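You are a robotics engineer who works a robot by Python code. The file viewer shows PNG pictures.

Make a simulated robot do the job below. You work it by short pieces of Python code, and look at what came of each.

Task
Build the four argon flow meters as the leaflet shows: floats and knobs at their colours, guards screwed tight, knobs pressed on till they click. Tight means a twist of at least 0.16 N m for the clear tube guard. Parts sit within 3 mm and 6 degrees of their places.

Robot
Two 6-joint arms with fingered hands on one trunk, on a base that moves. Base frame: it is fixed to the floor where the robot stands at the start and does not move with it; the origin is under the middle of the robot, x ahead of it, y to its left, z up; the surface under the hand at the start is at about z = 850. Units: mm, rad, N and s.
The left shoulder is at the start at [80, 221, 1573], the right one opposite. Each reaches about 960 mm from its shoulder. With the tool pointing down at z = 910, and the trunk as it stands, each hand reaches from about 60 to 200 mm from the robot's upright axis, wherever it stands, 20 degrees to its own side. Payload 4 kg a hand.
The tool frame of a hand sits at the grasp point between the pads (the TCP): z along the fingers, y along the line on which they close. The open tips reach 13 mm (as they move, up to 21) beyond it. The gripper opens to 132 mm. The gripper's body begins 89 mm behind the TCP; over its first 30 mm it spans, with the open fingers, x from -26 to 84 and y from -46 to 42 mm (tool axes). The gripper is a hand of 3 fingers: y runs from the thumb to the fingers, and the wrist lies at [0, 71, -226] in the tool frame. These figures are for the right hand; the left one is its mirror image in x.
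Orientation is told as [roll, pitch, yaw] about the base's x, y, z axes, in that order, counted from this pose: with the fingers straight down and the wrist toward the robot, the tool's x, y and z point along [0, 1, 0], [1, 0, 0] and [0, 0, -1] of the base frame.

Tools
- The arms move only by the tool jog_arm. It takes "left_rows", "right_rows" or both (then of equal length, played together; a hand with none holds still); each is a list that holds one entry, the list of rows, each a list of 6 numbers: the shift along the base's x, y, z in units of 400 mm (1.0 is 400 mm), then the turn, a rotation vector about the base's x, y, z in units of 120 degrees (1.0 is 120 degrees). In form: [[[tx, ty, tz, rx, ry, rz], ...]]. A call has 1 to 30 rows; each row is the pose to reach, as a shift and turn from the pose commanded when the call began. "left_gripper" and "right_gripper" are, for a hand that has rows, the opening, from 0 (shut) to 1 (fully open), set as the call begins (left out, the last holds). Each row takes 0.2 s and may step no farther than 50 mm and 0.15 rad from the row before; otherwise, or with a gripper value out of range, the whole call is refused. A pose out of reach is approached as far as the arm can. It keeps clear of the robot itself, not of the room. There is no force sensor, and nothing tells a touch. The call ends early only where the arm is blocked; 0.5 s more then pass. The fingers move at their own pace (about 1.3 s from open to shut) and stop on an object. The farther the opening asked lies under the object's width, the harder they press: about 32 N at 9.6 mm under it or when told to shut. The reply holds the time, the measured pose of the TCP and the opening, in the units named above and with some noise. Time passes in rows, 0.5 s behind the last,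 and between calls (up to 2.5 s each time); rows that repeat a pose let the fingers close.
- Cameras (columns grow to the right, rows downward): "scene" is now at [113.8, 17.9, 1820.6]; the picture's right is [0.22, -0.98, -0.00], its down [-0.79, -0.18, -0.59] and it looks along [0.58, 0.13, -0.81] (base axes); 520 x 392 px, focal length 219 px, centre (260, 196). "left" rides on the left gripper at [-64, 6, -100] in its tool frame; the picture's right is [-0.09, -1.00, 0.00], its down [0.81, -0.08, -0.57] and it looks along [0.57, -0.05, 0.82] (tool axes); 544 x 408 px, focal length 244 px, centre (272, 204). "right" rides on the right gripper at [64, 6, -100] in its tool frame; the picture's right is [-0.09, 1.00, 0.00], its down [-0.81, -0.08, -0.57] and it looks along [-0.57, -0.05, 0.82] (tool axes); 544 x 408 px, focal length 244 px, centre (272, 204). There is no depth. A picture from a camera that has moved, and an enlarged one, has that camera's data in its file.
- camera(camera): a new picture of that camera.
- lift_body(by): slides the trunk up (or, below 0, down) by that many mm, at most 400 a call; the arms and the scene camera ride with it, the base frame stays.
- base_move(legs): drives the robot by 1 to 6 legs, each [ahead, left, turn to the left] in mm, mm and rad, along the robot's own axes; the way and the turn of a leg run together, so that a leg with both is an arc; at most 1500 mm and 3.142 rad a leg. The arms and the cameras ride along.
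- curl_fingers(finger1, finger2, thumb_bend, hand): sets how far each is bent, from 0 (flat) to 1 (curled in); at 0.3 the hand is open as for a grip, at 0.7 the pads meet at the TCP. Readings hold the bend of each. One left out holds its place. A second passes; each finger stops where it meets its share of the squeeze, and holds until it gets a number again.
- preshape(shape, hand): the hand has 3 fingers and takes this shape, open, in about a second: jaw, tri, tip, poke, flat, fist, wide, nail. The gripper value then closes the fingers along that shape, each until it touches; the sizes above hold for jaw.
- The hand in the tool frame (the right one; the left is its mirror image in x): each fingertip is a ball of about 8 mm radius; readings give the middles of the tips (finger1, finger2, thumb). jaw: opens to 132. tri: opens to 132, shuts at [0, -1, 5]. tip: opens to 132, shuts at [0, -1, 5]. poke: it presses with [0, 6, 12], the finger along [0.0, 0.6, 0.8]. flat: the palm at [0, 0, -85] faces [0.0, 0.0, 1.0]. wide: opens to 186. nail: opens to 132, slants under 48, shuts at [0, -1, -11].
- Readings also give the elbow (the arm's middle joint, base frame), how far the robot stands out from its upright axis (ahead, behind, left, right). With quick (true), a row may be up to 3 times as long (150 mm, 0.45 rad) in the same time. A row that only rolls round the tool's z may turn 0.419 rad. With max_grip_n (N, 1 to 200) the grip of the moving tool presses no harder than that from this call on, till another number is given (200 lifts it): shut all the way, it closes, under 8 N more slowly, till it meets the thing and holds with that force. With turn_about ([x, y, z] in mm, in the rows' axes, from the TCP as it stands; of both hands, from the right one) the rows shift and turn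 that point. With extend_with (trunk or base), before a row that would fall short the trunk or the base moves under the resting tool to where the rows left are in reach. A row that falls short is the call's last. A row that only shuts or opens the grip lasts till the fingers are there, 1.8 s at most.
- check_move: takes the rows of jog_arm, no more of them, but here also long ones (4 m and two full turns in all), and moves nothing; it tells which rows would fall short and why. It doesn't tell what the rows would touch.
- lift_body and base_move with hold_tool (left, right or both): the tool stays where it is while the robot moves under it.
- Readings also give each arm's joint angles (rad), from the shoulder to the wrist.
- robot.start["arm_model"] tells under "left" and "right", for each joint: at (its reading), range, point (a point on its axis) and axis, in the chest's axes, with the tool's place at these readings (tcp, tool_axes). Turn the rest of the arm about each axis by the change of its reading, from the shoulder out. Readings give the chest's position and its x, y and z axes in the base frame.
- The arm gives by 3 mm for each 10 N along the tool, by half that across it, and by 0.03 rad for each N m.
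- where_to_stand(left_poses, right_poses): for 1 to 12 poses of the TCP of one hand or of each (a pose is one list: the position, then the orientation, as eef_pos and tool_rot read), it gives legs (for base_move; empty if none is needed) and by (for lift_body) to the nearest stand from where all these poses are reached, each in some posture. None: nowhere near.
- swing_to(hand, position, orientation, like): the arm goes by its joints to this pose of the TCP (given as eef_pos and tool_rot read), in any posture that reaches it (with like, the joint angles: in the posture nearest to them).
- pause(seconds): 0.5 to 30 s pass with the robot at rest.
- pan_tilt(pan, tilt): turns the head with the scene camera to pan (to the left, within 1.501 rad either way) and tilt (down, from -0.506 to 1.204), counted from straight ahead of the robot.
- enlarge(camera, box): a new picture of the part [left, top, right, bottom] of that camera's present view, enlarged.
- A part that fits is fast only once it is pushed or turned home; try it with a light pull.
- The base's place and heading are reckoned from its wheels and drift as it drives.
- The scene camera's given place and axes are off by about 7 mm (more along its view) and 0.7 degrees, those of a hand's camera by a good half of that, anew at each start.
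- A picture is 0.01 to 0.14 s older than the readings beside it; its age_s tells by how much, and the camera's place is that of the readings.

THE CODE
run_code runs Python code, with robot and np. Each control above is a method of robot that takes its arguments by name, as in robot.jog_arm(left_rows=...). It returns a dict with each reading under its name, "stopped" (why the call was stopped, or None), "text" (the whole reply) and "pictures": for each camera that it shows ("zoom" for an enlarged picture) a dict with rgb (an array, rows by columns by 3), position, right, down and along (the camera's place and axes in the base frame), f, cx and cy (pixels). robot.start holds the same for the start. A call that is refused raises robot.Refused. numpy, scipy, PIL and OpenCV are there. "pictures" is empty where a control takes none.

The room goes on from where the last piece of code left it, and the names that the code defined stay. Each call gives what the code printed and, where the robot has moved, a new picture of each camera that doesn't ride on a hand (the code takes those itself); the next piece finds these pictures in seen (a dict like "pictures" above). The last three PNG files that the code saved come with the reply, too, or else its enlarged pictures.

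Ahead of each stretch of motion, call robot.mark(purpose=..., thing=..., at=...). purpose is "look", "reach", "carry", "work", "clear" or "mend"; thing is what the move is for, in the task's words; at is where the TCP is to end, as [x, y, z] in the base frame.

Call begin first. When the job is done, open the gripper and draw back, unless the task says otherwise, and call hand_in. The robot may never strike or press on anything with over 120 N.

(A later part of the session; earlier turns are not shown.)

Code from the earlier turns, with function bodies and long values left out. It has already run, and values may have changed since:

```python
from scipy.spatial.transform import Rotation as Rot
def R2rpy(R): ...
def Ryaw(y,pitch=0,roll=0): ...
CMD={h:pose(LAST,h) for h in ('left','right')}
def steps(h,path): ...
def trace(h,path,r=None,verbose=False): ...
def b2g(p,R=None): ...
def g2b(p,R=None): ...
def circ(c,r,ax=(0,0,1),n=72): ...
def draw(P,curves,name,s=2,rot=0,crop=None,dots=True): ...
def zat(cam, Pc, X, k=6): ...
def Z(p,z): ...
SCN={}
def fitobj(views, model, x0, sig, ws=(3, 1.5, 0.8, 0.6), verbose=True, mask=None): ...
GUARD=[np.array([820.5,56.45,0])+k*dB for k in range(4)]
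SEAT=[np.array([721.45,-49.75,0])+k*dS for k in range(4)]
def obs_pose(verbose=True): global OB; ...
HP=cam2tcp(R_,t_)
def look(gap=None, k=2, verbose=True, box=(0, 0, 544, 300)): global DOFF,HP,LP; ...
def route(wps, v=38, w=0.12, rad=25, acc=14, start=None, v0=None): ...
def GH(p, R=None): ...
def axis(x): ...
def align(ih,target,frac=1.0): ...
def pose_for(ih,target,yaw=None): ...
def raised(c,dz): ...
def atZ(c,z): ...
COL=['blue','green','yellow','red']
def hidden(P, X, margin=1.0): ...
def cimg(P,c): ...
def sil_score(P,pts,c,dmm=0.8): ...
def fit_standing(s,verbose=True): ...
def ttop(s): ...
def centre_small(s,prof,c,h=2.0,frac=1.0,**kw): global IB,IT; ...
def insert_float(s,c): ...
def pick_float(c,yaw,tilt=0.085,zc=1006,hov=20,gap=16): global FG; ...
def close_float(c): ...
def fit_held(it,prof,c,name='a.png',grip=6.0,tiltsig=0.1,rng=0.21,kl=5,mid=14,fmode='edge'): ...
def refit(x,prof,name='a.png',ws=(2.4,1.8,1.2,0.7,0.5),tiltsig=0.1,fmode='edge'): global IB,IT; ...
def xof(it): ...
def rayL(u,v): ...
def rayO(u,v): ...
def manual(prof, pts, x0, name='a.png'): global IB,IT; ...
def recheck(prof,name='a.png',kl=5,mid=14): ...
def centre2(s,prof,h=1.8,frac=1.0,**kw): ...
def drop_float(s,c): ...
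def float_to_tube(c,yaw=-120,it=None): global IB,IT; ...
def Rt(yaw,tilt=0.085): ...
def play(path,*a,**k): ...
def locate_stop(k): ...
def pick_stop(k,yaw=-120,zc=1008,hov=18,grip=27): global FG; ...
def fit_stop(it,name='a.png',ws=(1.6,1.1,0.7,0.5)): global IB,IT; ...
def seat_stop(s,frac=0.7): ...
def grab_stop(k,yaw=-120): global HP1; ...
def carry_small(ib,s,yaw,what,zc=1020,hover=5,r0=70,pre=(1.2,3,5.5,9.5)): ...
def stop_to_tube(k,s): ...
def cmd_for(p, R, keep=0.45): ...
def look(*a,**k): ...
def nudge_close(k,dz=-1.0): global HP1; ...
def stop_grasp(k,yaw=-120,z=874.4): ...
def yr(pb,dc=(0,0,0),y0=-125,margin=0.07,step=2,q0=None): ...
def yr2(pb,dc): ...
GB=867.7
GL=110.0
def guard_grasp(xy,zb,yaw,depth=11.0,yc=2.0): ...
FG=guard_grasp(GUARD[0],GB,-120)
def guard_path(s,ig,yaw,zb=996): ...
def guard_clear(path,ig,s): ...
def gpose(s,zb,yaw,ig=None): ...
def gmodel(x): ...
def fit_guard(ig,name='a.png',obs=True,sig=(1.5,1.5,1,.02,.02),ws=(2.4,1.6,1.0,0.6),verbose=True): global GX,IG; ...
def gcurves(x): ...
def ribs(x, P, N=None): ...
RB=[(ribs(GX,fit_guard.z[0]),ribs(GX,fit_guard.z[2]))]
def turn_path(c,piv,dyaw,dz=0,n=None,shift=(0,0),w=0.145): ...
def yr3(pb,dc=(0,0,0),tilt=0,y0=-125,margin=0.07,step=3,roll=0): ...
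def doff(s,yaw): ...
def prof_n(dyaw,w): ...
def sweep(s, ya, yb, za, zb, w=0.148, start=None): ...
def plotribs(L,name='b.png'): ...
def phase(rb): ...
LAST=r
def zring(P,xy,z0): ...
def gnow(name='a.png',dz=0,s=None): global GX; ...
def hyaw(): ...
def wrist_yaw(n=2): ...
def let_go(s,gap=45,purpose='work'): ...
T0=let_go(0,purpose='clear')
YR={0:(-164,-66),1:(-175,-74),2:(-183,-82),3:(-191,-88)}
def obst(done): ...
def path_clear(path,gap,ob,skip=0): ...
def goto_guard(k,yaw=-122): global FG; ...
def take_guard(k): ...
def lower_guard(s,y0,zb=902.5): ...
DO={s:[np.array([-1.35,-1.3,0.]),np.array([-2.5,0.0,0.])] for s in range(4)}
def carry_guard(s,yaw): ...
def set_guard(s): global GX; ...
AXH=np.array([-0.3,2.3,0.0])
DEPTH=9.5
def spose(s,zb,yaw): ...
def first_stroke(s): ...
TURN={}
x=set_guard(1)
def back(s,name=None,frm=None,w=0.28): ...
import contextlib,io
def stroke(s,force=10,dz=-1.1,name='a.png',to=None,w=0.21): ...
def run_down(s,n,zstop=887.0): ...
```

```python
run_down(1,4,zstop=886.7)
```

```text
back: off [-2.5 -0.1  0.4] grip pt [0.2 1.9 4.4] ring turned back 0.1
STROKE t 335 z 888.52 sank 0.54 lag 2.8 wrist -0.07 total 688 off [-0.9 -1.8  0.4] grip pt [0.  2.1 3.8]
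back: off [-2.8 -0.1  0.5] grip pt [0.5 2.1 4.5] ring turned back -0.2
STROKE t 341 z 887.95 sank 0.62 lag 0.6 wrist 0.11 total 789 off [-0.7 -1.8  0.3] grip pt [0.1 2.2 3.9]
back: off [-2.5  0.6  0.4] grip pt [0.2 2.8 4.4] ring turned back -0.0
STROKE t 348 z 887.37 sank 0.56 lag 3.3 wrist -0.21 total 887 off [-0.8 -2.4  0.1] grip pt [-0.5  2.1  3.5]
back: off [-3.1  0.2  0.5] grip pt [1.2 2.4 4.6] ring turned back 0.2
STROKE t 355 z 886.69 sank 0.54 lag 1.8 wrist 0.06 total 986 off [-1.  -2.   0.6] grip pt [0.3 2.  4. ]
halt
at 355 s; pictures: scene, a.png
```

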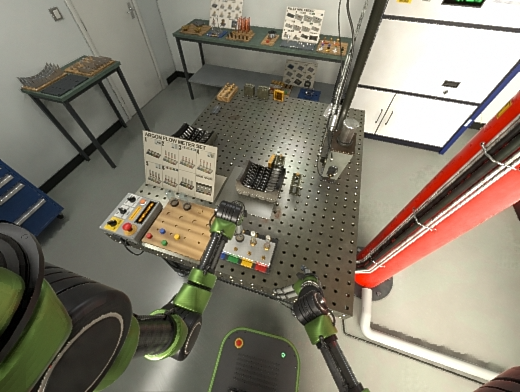

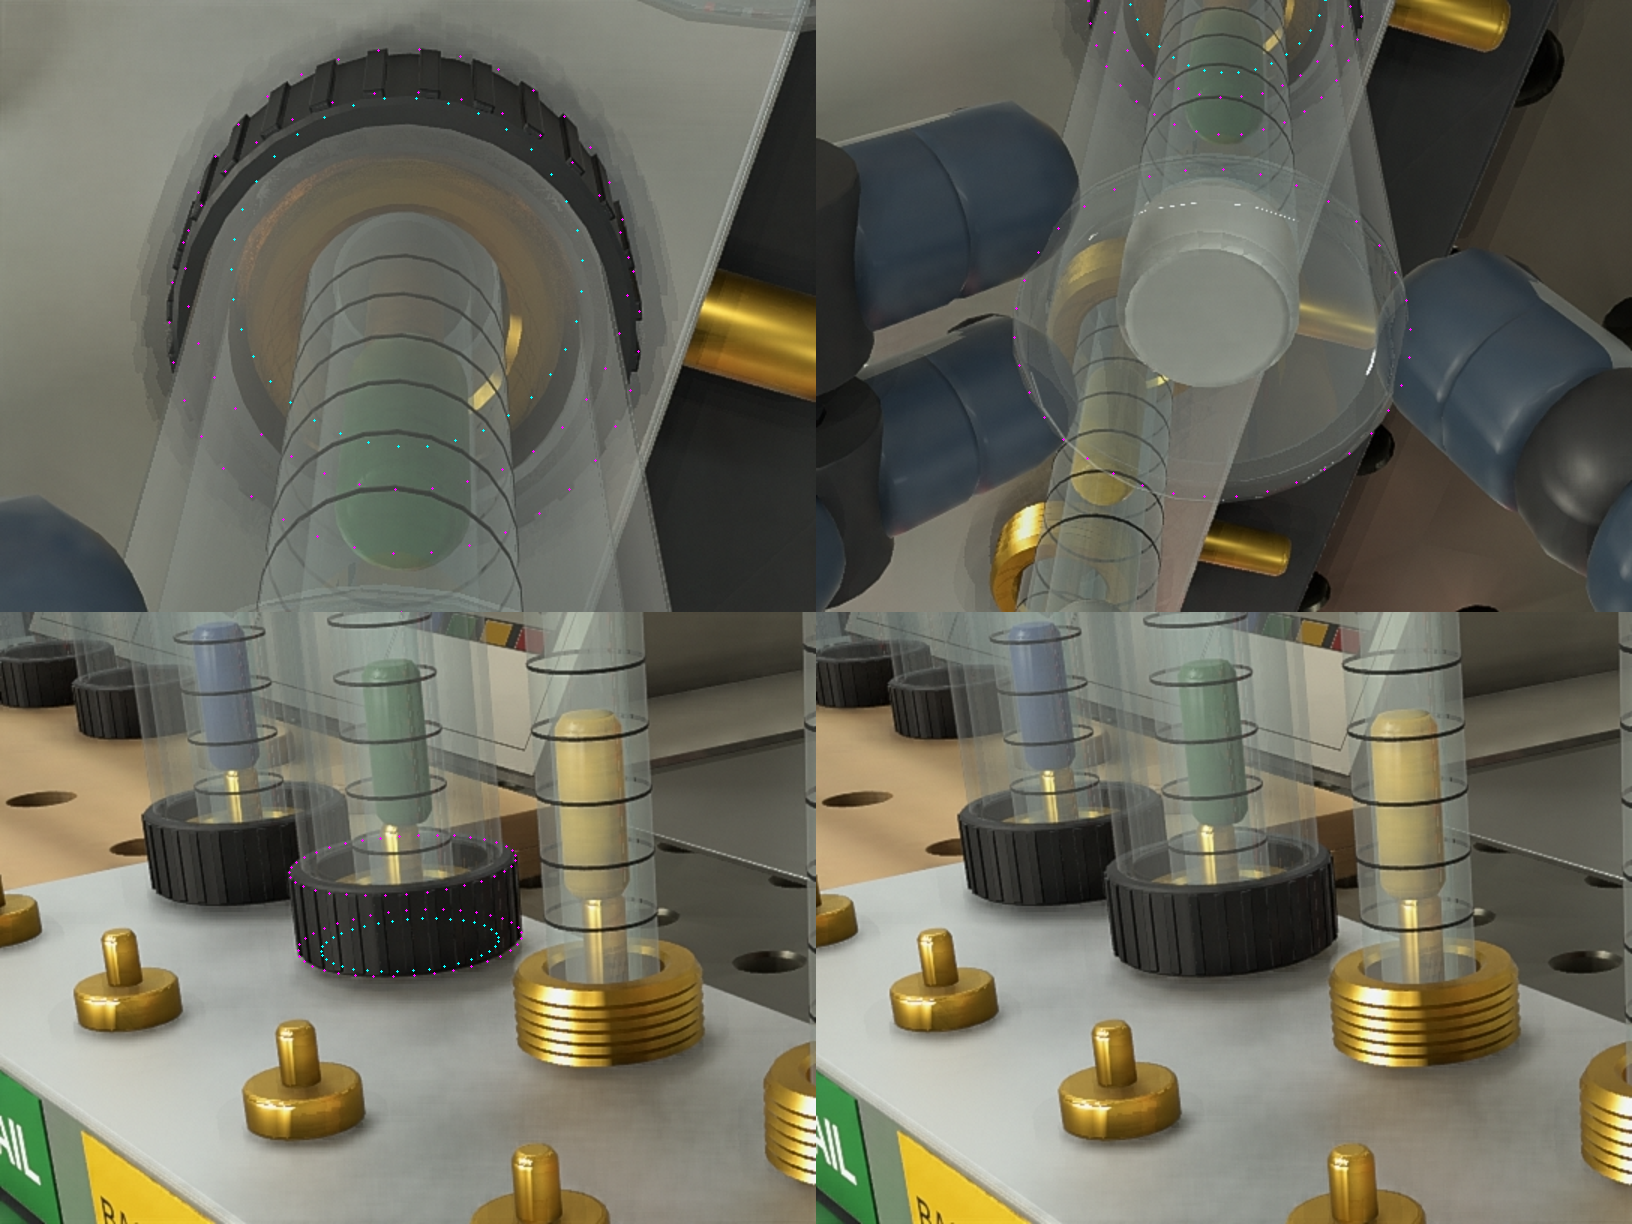

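```python
back(1); x=stroke(1,w=0.17,dz=-0.9)
TW={0:T0}
TW[1]=let_go(1,gap=43,purpose='clear')
```

```text
back: off [-2.5  0.5  1. ] grip pt [0.3 2.6 5. ] ring turned back 0.1
STROKE t 362 z 886.28 sank 0.40 lag 3.6 wrist 0.39 total 1083 off [-0.9 -1.3  0.1] grip pt [1.1 2.2 3.5]
t 363.1 gap 42.7 hand rpy [  -0.12    0.14 -175.01] minus cmd [-0.9 -1.6  0.4] | guard [ 715.15 -115.46  886.3 ] tilt [ 0.1 -0.4] grip pt [0.7 2.2 4.8]
wrist [0.394 0.392] [-0.014 -0.011] -> twist 0.24 N m (readings 0.27) rib phase 11.4 -> 11.9
at 363 s; pictures: scene, a.png
```

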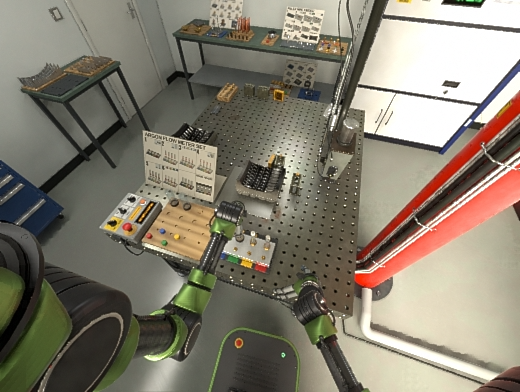

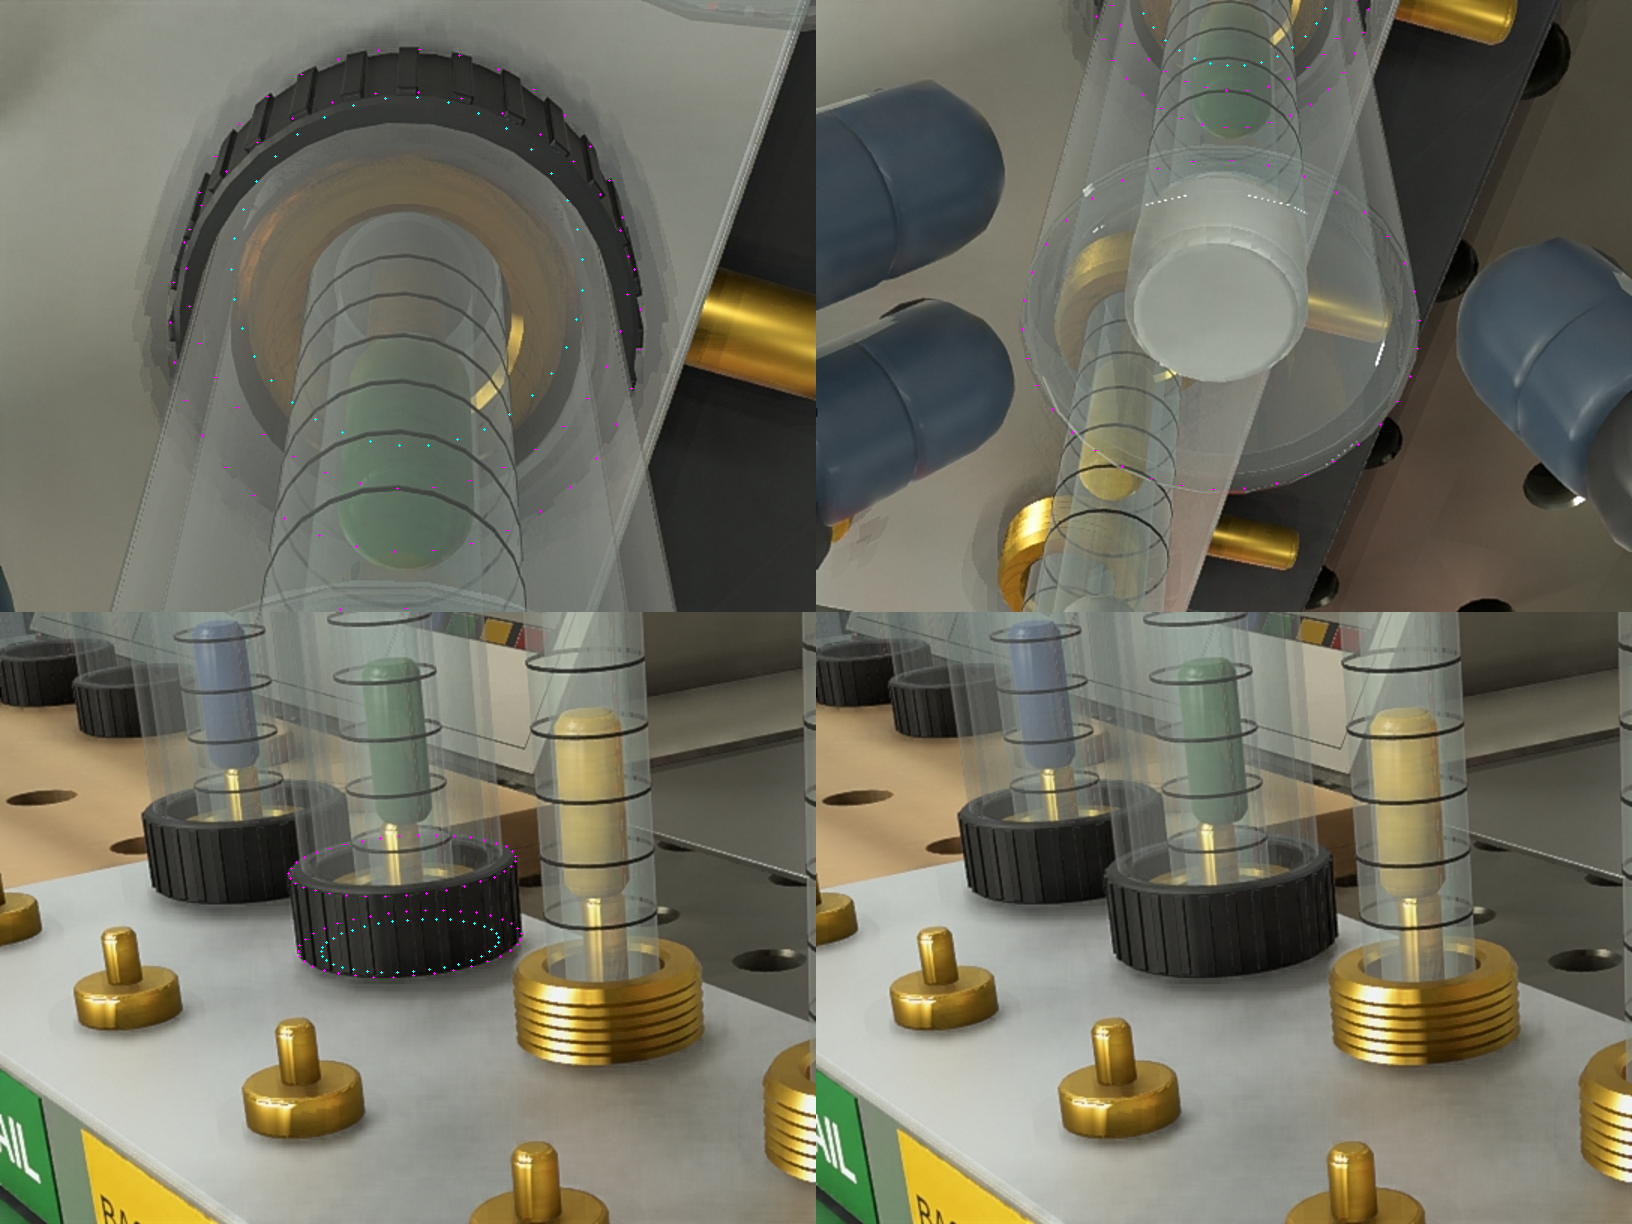

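```python
def goto_guard(k,yaw=-122):
    global FG
    FG=guard_grasp(GUARD[k],GB,yaw,yc=2.7); g=GH(*FG); a=CMD['left']
    path=route([atZ(a,1024),atZ(g,1004),g],rad=[13,18],acc=14,v=42,w=0.14)
    pc=path_clear(path,48,obst(k)); print(len(path),trace('left',path),pc,steps('left',path)); assert pc[1]>3
    robot.mark(purpose='reach',thing='clear tube guard',at=g[0].tolist())
    play(path,grip=48); look(); e=HP[1].T@(HP[0]-FG[0]); print('grasp error (tool axes)',e)
    zl=zat('left',LP,Z(GUARD[k],950),2.5); draw(zl,[circ(Z(GUARD[k],973.7),18.5),circ(Z(GUARD[k],883),20.75)],'b.png',1.5); return e
e=goto_guard(2,-127)
if np.abs(e[:2]).max()<2.5 and abs(e[2])<2.5: x=take_guard(2)
```

```text
13 (np.float64(0.06), array([ 0.418,  0.637,  0.729, -0.459, -0.791, -2.402])) ('guard2', 4.7, array([837., 206., 976.])) (np.float64(40.86499245406371), 0.1000243875664214)
t 366.9 pos [841.  206.8 974.4] err [-0.2 -1.6  1.4] rot err [-0.21  0.01  0.17] gap 47.3 [[-11.5, 32.3, 5.3], [10.8, 31.9, 5.0], [-0.9, -33.4, 4.1]]
refine: n 171 feats 5 med 0.12 shift [0.82 0.32 0.56] rot [ 0.    0.01 -0.01]
hand [837.48  205.868 970.187] rpy [   0.046   -0.118 -126.963] minus cmd [-0.904 -0.417  0.987]
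grasp error (tool axes) [ 0.527 -0.623 -0.988]
t 368.3 pos [840.9 206.6 974.2] err [-0.3 -1.8  1.2] rot err [-0.3   0.08  0.17] gap 29.2 [[-12.3, 24.0, 5.3], [12.1, 23.6, 5.0], [0.5, -22.5, 4.4]]
refine: n 165 feats 6 med 0.11 shift [0.48 0.05 0.45] rot [ 0.   -0.03  0.02]
hand [837.173 205.533 969.999] rpy [   0.067   -0.126 -126.94 ] minus cmd [-1.211 -0.752  0.799]
bottom [834.664 205.19  867.806] tilt [ 0.4 -1. ] | in hand: bottom [ -1.9   1.6 102.2] axis [ 0.018  0.012 -1.   ] grip point [-0.2  2.8  4.2] n 47 0.22
at 368 s; pictures: scene, b.png, a.png
```

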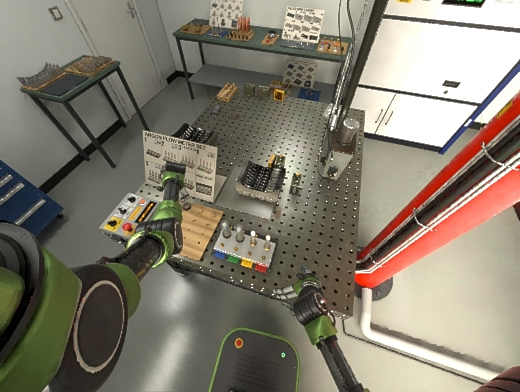

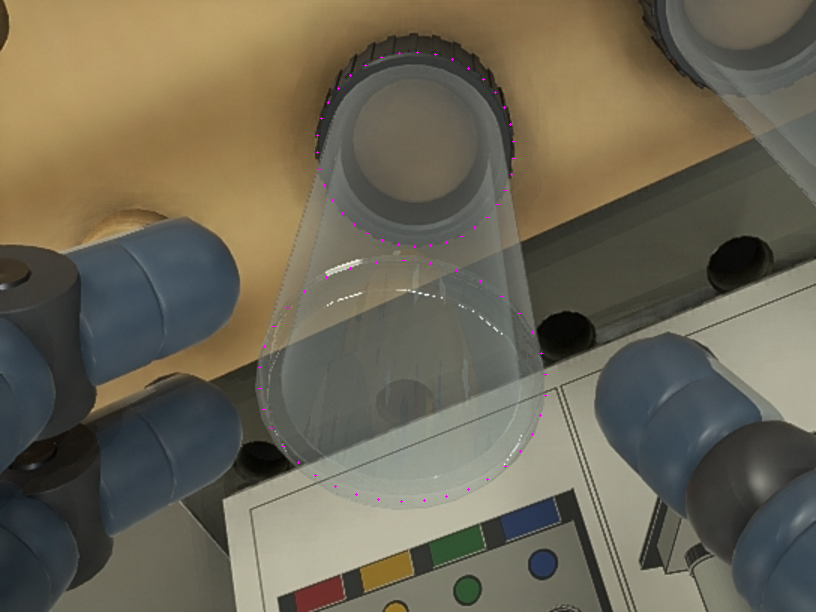

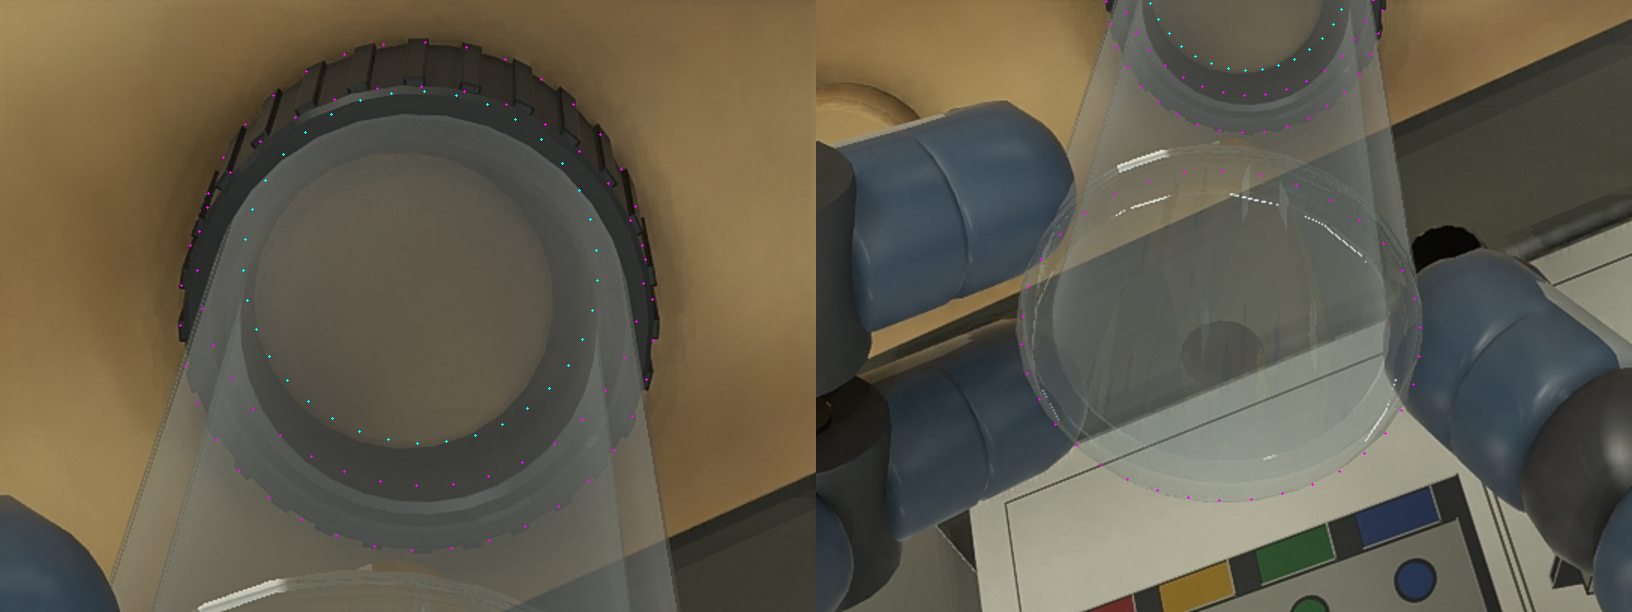

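```python
def lower_guard(s,y0,zb=902.5):
    y1=YR[s][1]-3; path=[]
    for u in prof_n(y1-y0,0.085):
        z=996+(zb-996)*u; y=y0+(y1-y0)*u; p,R=gpose(s,z,y); d=(1-u)*np.array([-1.0,0.1,0.3])+u*doff(s,y1); path.append(g2b(p-d,R))
    print(len(path),trace('left',path),steps('left',path))
    robot.mark(purpose='carry',thing='clear tube guard over the %s tube'%COL[s],at=path[-1][0].tolist())
    play(path); look(); obs_pose(False)
    x=fit_guard(IG,'a.png',sig=(1.5,1.5,1,.02,.02)); print('off',x[:2]-SEAT[s][:2]); return x
for s in (2,3): DO[s]=[np.array([-0.7,-1.9,0.]),np.array([-2.7,0.1,0.])]
x=carry_guard(2,-118)
if np.linalg.norm(x[:2]-SEAT[2][:2])<4.5 and fitobj.med<0.25: x=lower_guard(2,-118)
```

```text
14 (np.float64(0.2), array([-0.355,  0.199,  1.791, -0.699, -1.802, -1.928])) ((np.float64(8.739264645821702), array([ 747., -155., 1001.])), (28, 65, 10)) (np.float64(41.63585146193125), 0.021126845029597652)
t 372.2 pos [ 713.9 -178.2 1106.2] err [-1.4 -1.1  4.2] rot err [ 0.01 -0.01 -0.06] gap 30.1 [[-11.9, 22.9, 4.4], [11.7, 21.3, 5.0], [0.5, -22.5, 4.4]]
refine: n 1012 feats 35 med 0.17 shift [0.44 0.07 1.28] rot [ 0.04 -0.01 -0.06]
hand [ 709.1   -180.029 1100.952] rpy [   1.012   -0.61  -118.146] minus cmd [-2.051 -1.318  2.765]
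bottom [ 708.611 -182.805  999.484] tilt [-0.9  0.5] | in hand: bottom [ -0.9   1.6 101.5] axis [-0.001  0.01  -1.   ] grip point [-1.   2.6  3.5] n 83 0.13
off [-0.339 -1.655]
9 (np.float64(0.08), array([-0.341,  0.279,  1.4  , -0.661, -1.929, -1.3  ])) (np.float64(12.213406313982555), 0.07547044420692742)
t 374.5 pos [ 714.9 -175.6 1007.8] err [-1.6  1.2  0. ] rot err [ 0.13  0.03 -0.06] gap 30.1 [[-11.9, 22.9, 4.4], [11.7, 21.3, 5.0], [0.5, -22.5, 4.4]]
refine: n 656 feats 28 med 0.17 shift [-0.16  1.42  0.31] rot [ 0.08  0.07 -0.08]
hand [ 709.502 -177.893 1003.89 ] rpy [ -0.129  -0.436 -85.168] minus cmd [-2.839  0.574 -0.077]
bottom [ 708.623 -180.455  902.6  ] tilt [ 0.1 -0.1] | in hand: bottom [ -0.9   1.7 101.3] axis [-0.001  0.009 -1.   ] grip point [-0.9  2.6  3.3] n 71 0.15
off [-0.327  0.695]
at 375 s; pictures: scene, b.png, a.png
```

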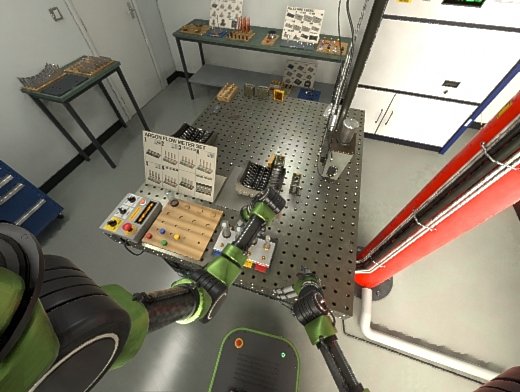

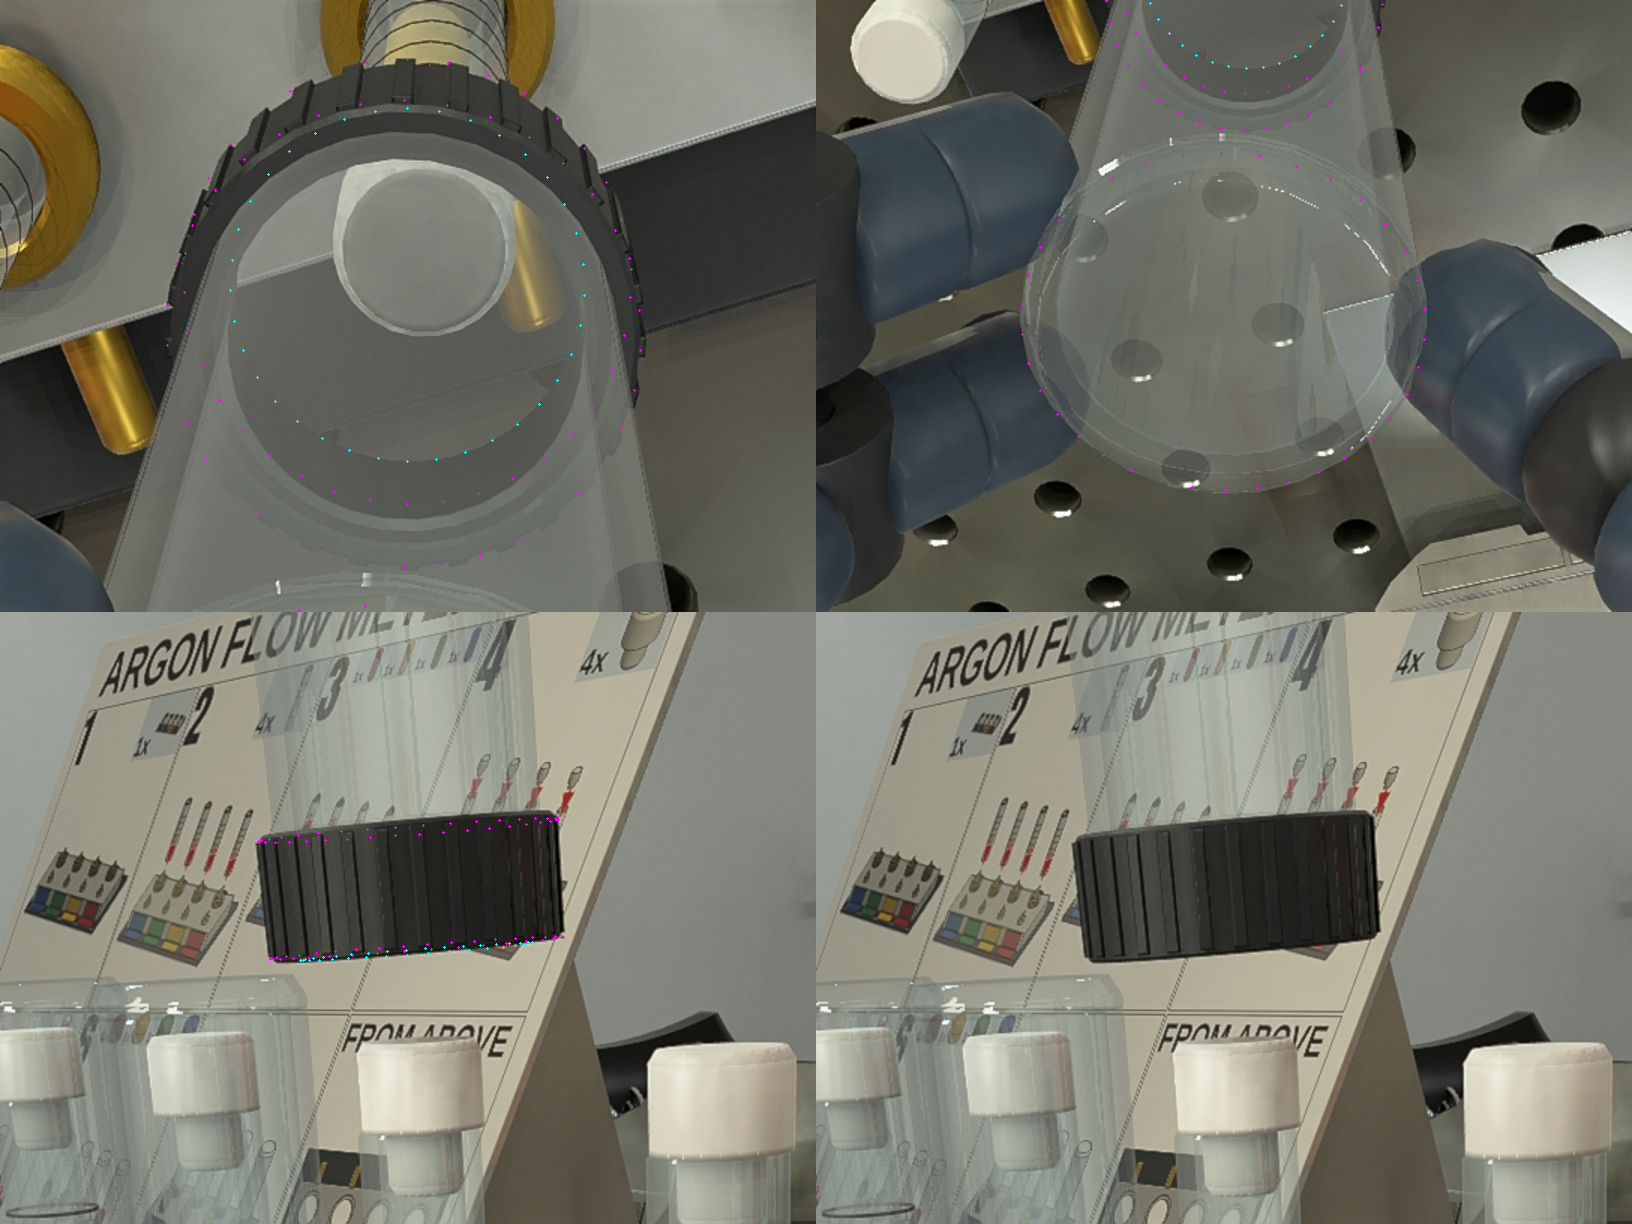

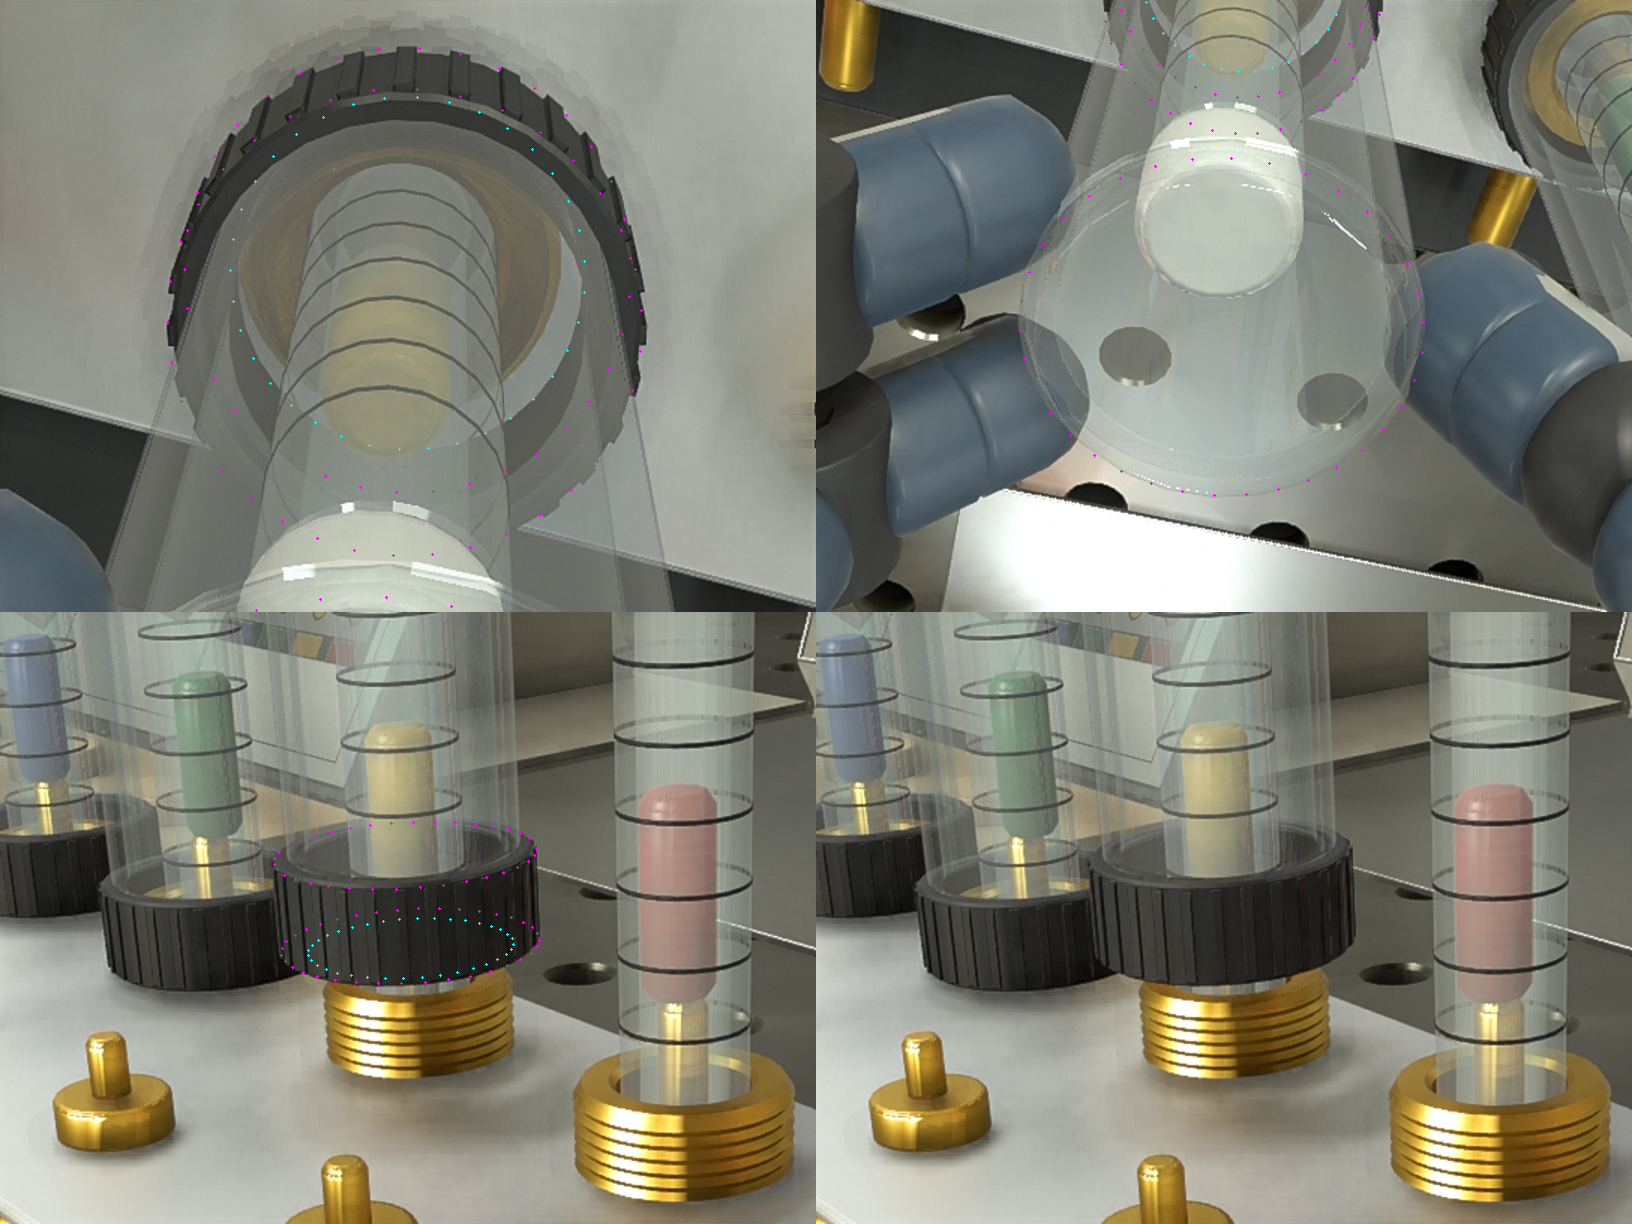

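```python
x=set_guard(2)
if x[2]<892.7:
    first_stroke(2)
    if GX[2]<x[2]-0.25: run_down(2,4)
```

```text
(np.float64(0.08), array([-0.341,  0.276,  1.369, -0.653, -1.9  , -1.276])) (np.float64(3.2000000000000455), 0.0020480743642558893)
t 376.1 pos [ 715.9 -176.1  997.5] err [-0.1  0.7  2.1] rot err [ 0.2   0.07 -0.18] gap 30.1 [[-11.9, 22.9, 4.4], [12.5, 22.1, 3.4], [0.5, -22.5, 4.4]]
t 376.1 gap 30.1 hand rpy [ -0.02  -0.45 -85.18] minus cmd [-1.3 -0.3  1.7] | guard [ 708.95 -181.43  892.38] tilt [0.4 0.1] grip pt [-1.2  2.4  3. ]
off [-0.005 -0.279]
(np.float64(0.11), array([-0.243,  0.023,  1.689, -0.159, -1.045, -2.888]))
t 379.3 gap 30.3 hand rpy [ -0.    -0.6  178.69] minus cmd [-0.7 -2.8  1.2] | guard [ 708.92 -181.34  891.8 ] tilt [ 0.1 -0.2] grip pt [-1.3  1.6  2.8]
  turned 96 sank 0.58 lag 1.8 wrist 0.19
back: off [-2.8 -0.   0.3] grip pt [0.5 2.3 4.4] ring turned back 0.1
STROKE t 386 z 891.30 sank 0.48 lag 1.3 wrist -0.09 total 194 off [-1.  -2.1  0.3] grip pt [-0.1  2.1  3.7]
back: off [-2.6  0.1  0.4] grip pt [0.1 2.5 4.4] ring turned back 0.0
STROKE t 392 z 890.77 sank 0.50 lag 1.9 wrist -0.25 total 293 off [-1.  -1.8  0.3] grip pt [0.5 2.1 3.7]
back: off [-2.9  0.5 -0.5] grip pt [0.6 2.8 3.5] ring turned back -0.2
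STROKE t 399 z 890.17 sank 0.56 lag 3.5 wrist -0.16 total 391 off [-0.9 -1.9 -0.2] grip pt [0.2 2.2 3.2]
back: off [-2.7 -0.2  0. ] grip pt [0.4 2.  4. ] ring turned back 0.4
STROKE t 405 z 889.49 sank 0.69 lag 3.0 wrist -0.11 total 489 off [-1.1 -1.8  0.8] grip pt [0.6 2.  4.3]
at 405 s; pictures: scene, a.png
```

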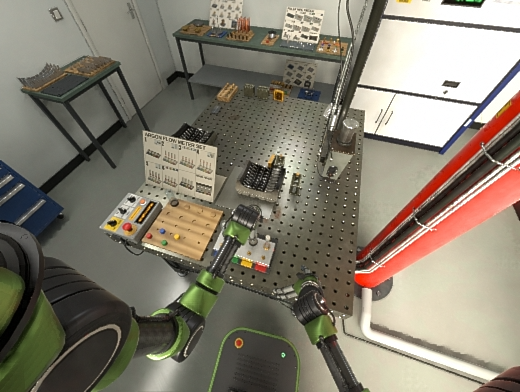

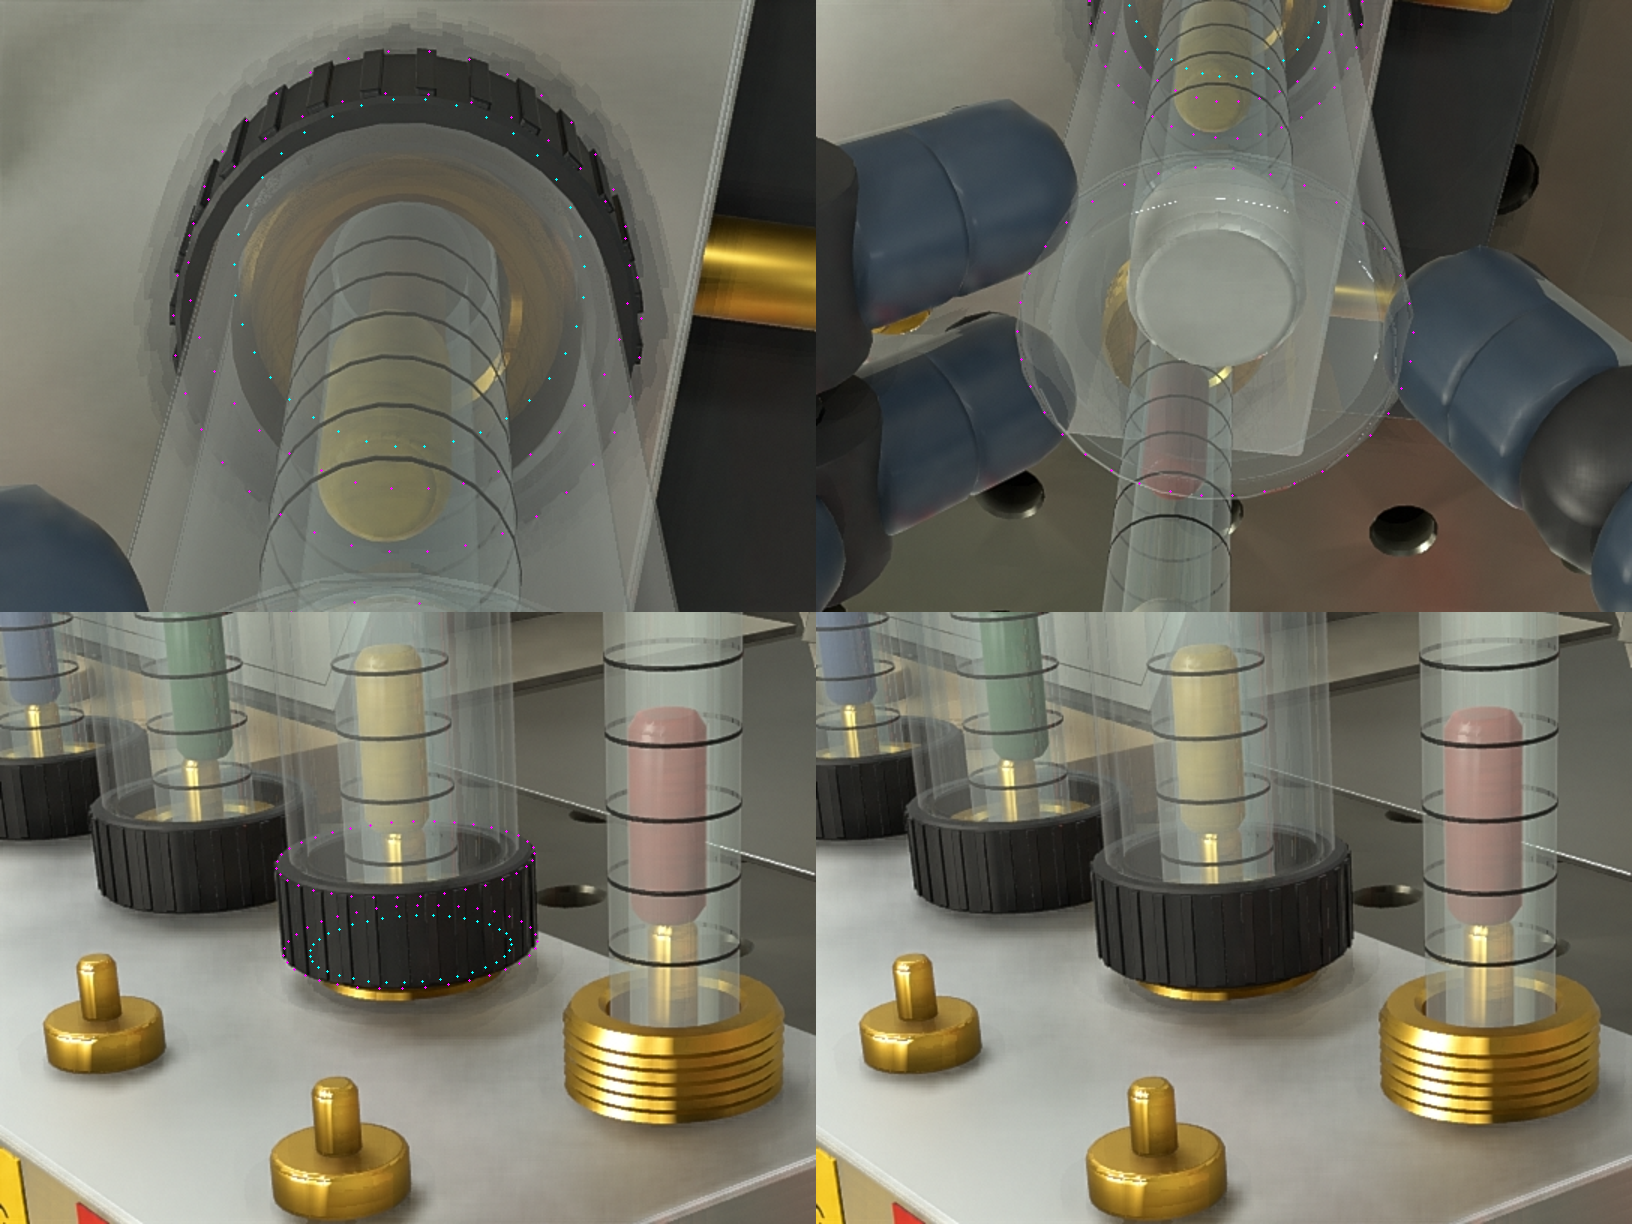

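```python
YR[2]=(-184.5,-81)
run_down(2,5,zstop=886.7)
```

```text
back: off [-2.4 -0.   0.6] grip pt [0.3 2.3 4.6] ring turned back -0.1
STROKE t 412 z 889.15 sank 0.28 lag 2.2 wrist -0.00 total 590 off [-0.9 -1.8  0.2] grip pt [0.4 2.4 3.4]
back: off [-2.4 -0.2  0.7] grip pt [-0.   2.2  4.6] ring turned back -0.0
STROKE t 418 z 888.61 sank 0.60 lag 4.6 wrist 0.15 total 689 off [-1.4 -1.9 -0.1] grip pt [0.2 1.9 3.4]
back: off [-2.3  0.2  0.3] grip pt [0.1 2.7 4.4] ring turned back -0.4
STROKE t 424 z 887.85 sank 0.68 lag 0.6 wrist 0.12 total 792 off [-0.8 -1.9  0.3] grip pt [-0.   2.7  3.9]
back: off [-3.1 -0.3 -0.4] grip pt [1.2 2.1 3.6] ring turned back 0.0
STROKE t 430 z 887.27 sank 0.56 lag 2.3 wrist -0.02 total 893 off [-1.7 -1.2 -0. ] grip pt [0.8 1.5 3.4]
back: off [-3.1  0.4  0.2] grip pt [0.8 2.9 4.2] ring turned back -0.2
STROKE t 437 z 886.66 sank 0.60 lag 4.3 wrist 0.26 total 993 off [-1.5 -1.6 -0.2] grip pt [0.3 2.  3.3]
halt
at 437 s; pictures: scene, a.png
```

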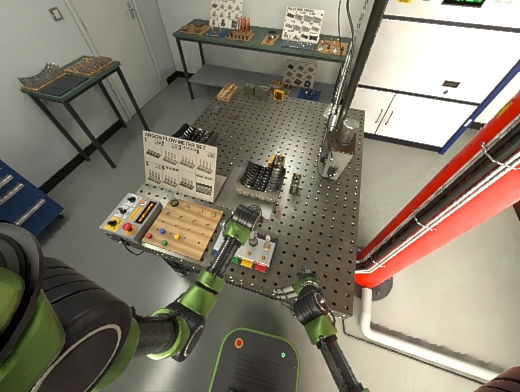

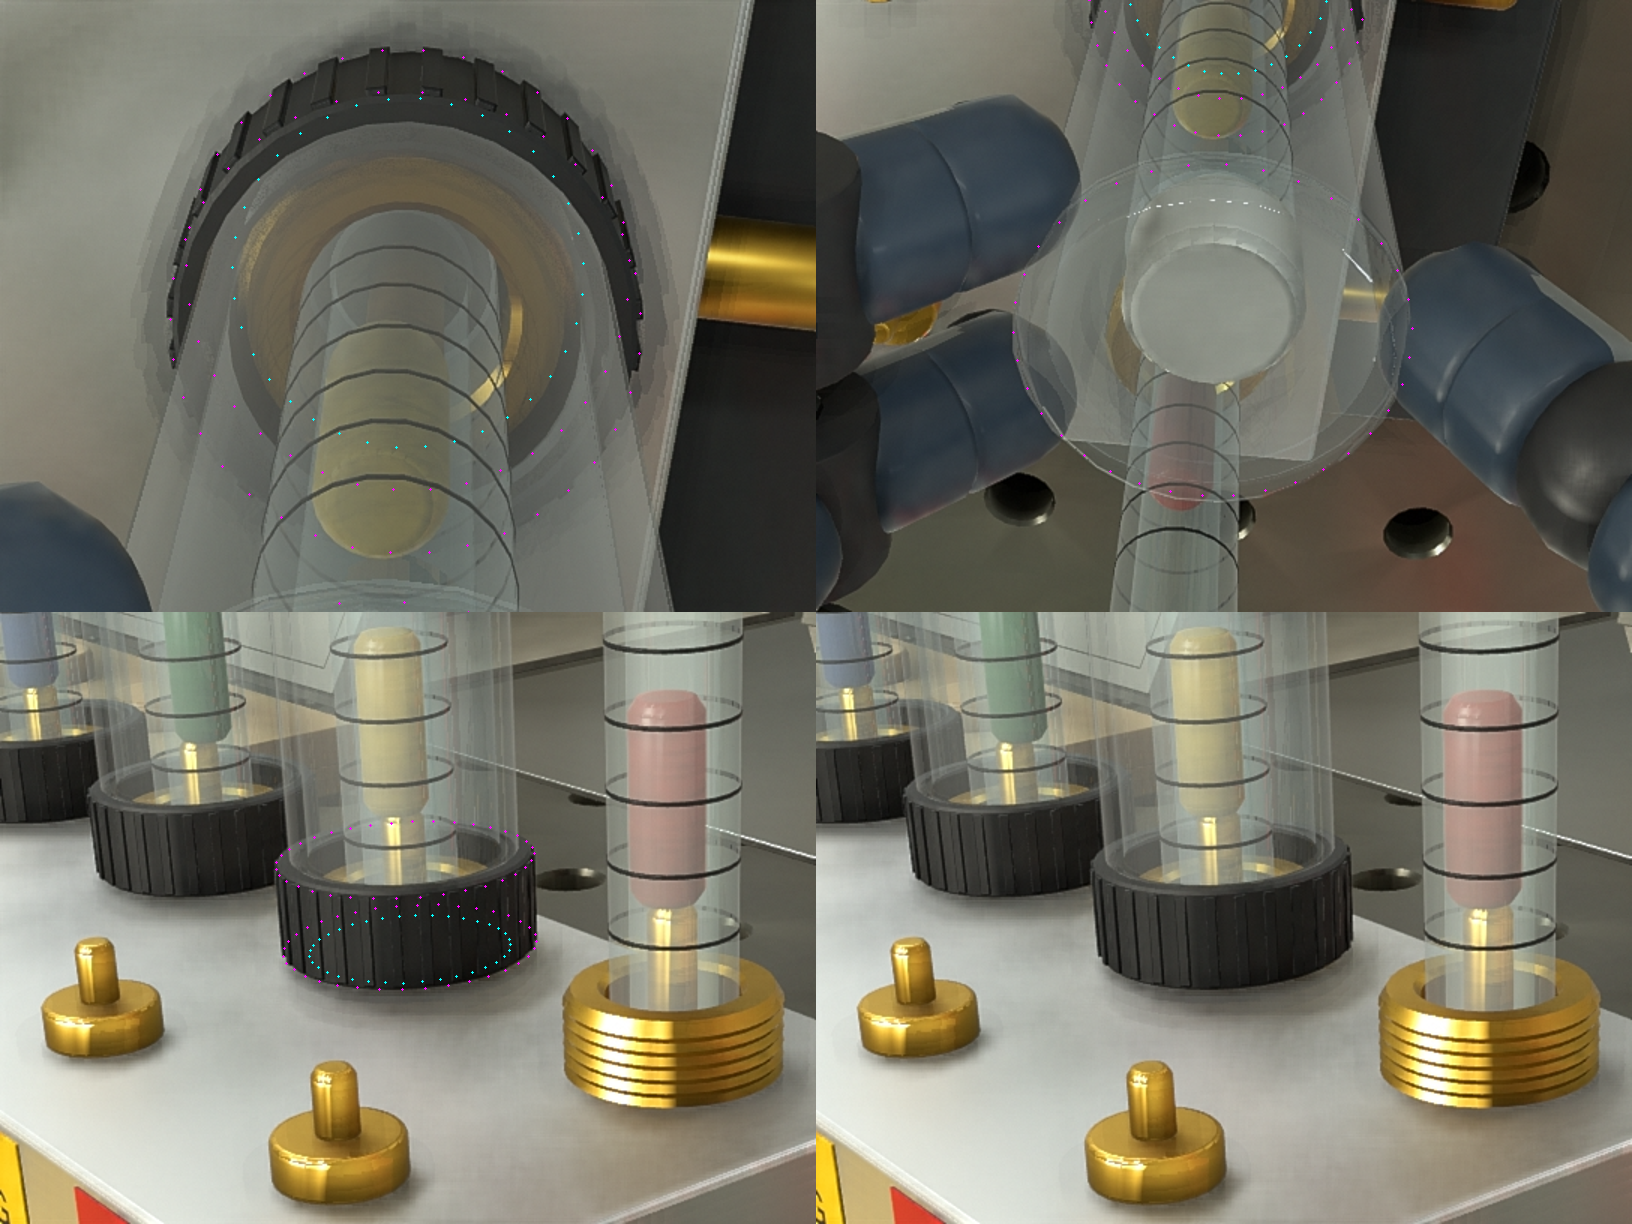

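```python
back(2); x=stroke(2,w=0.17,dz=-0.9,force=11)
TW[2]=let_go(2,gap=43,purpose='clear')
```

```text
back: off [-2.5  0.8  1. ] grip pt [0.2 3.1 5. ] ring turned back -0.3
STROKE t 444 z 886.25 sank 0.36 lag -2.1 wrist 0.51 total 1099 off [-1.9 -2.3  0.2] grip pt [-0.3  1.8  3.6]
t 445.1 gap 43.3 hand rpy [ -0.23   0.02 175.7 ] minus cmd [-1.5 -1.5  0.5] | guard [ 709.06 -180.93  886.23] tilt [-0.  -0.6] grip pt [0.7 1.9 5. ]
wrist [0.511 0.511] [0.204 0.204] -> twist 0.18 N m (readings 0.23) rib phase 6.2 -> 6.2
at 445 s; pictures: scene, a.png
```

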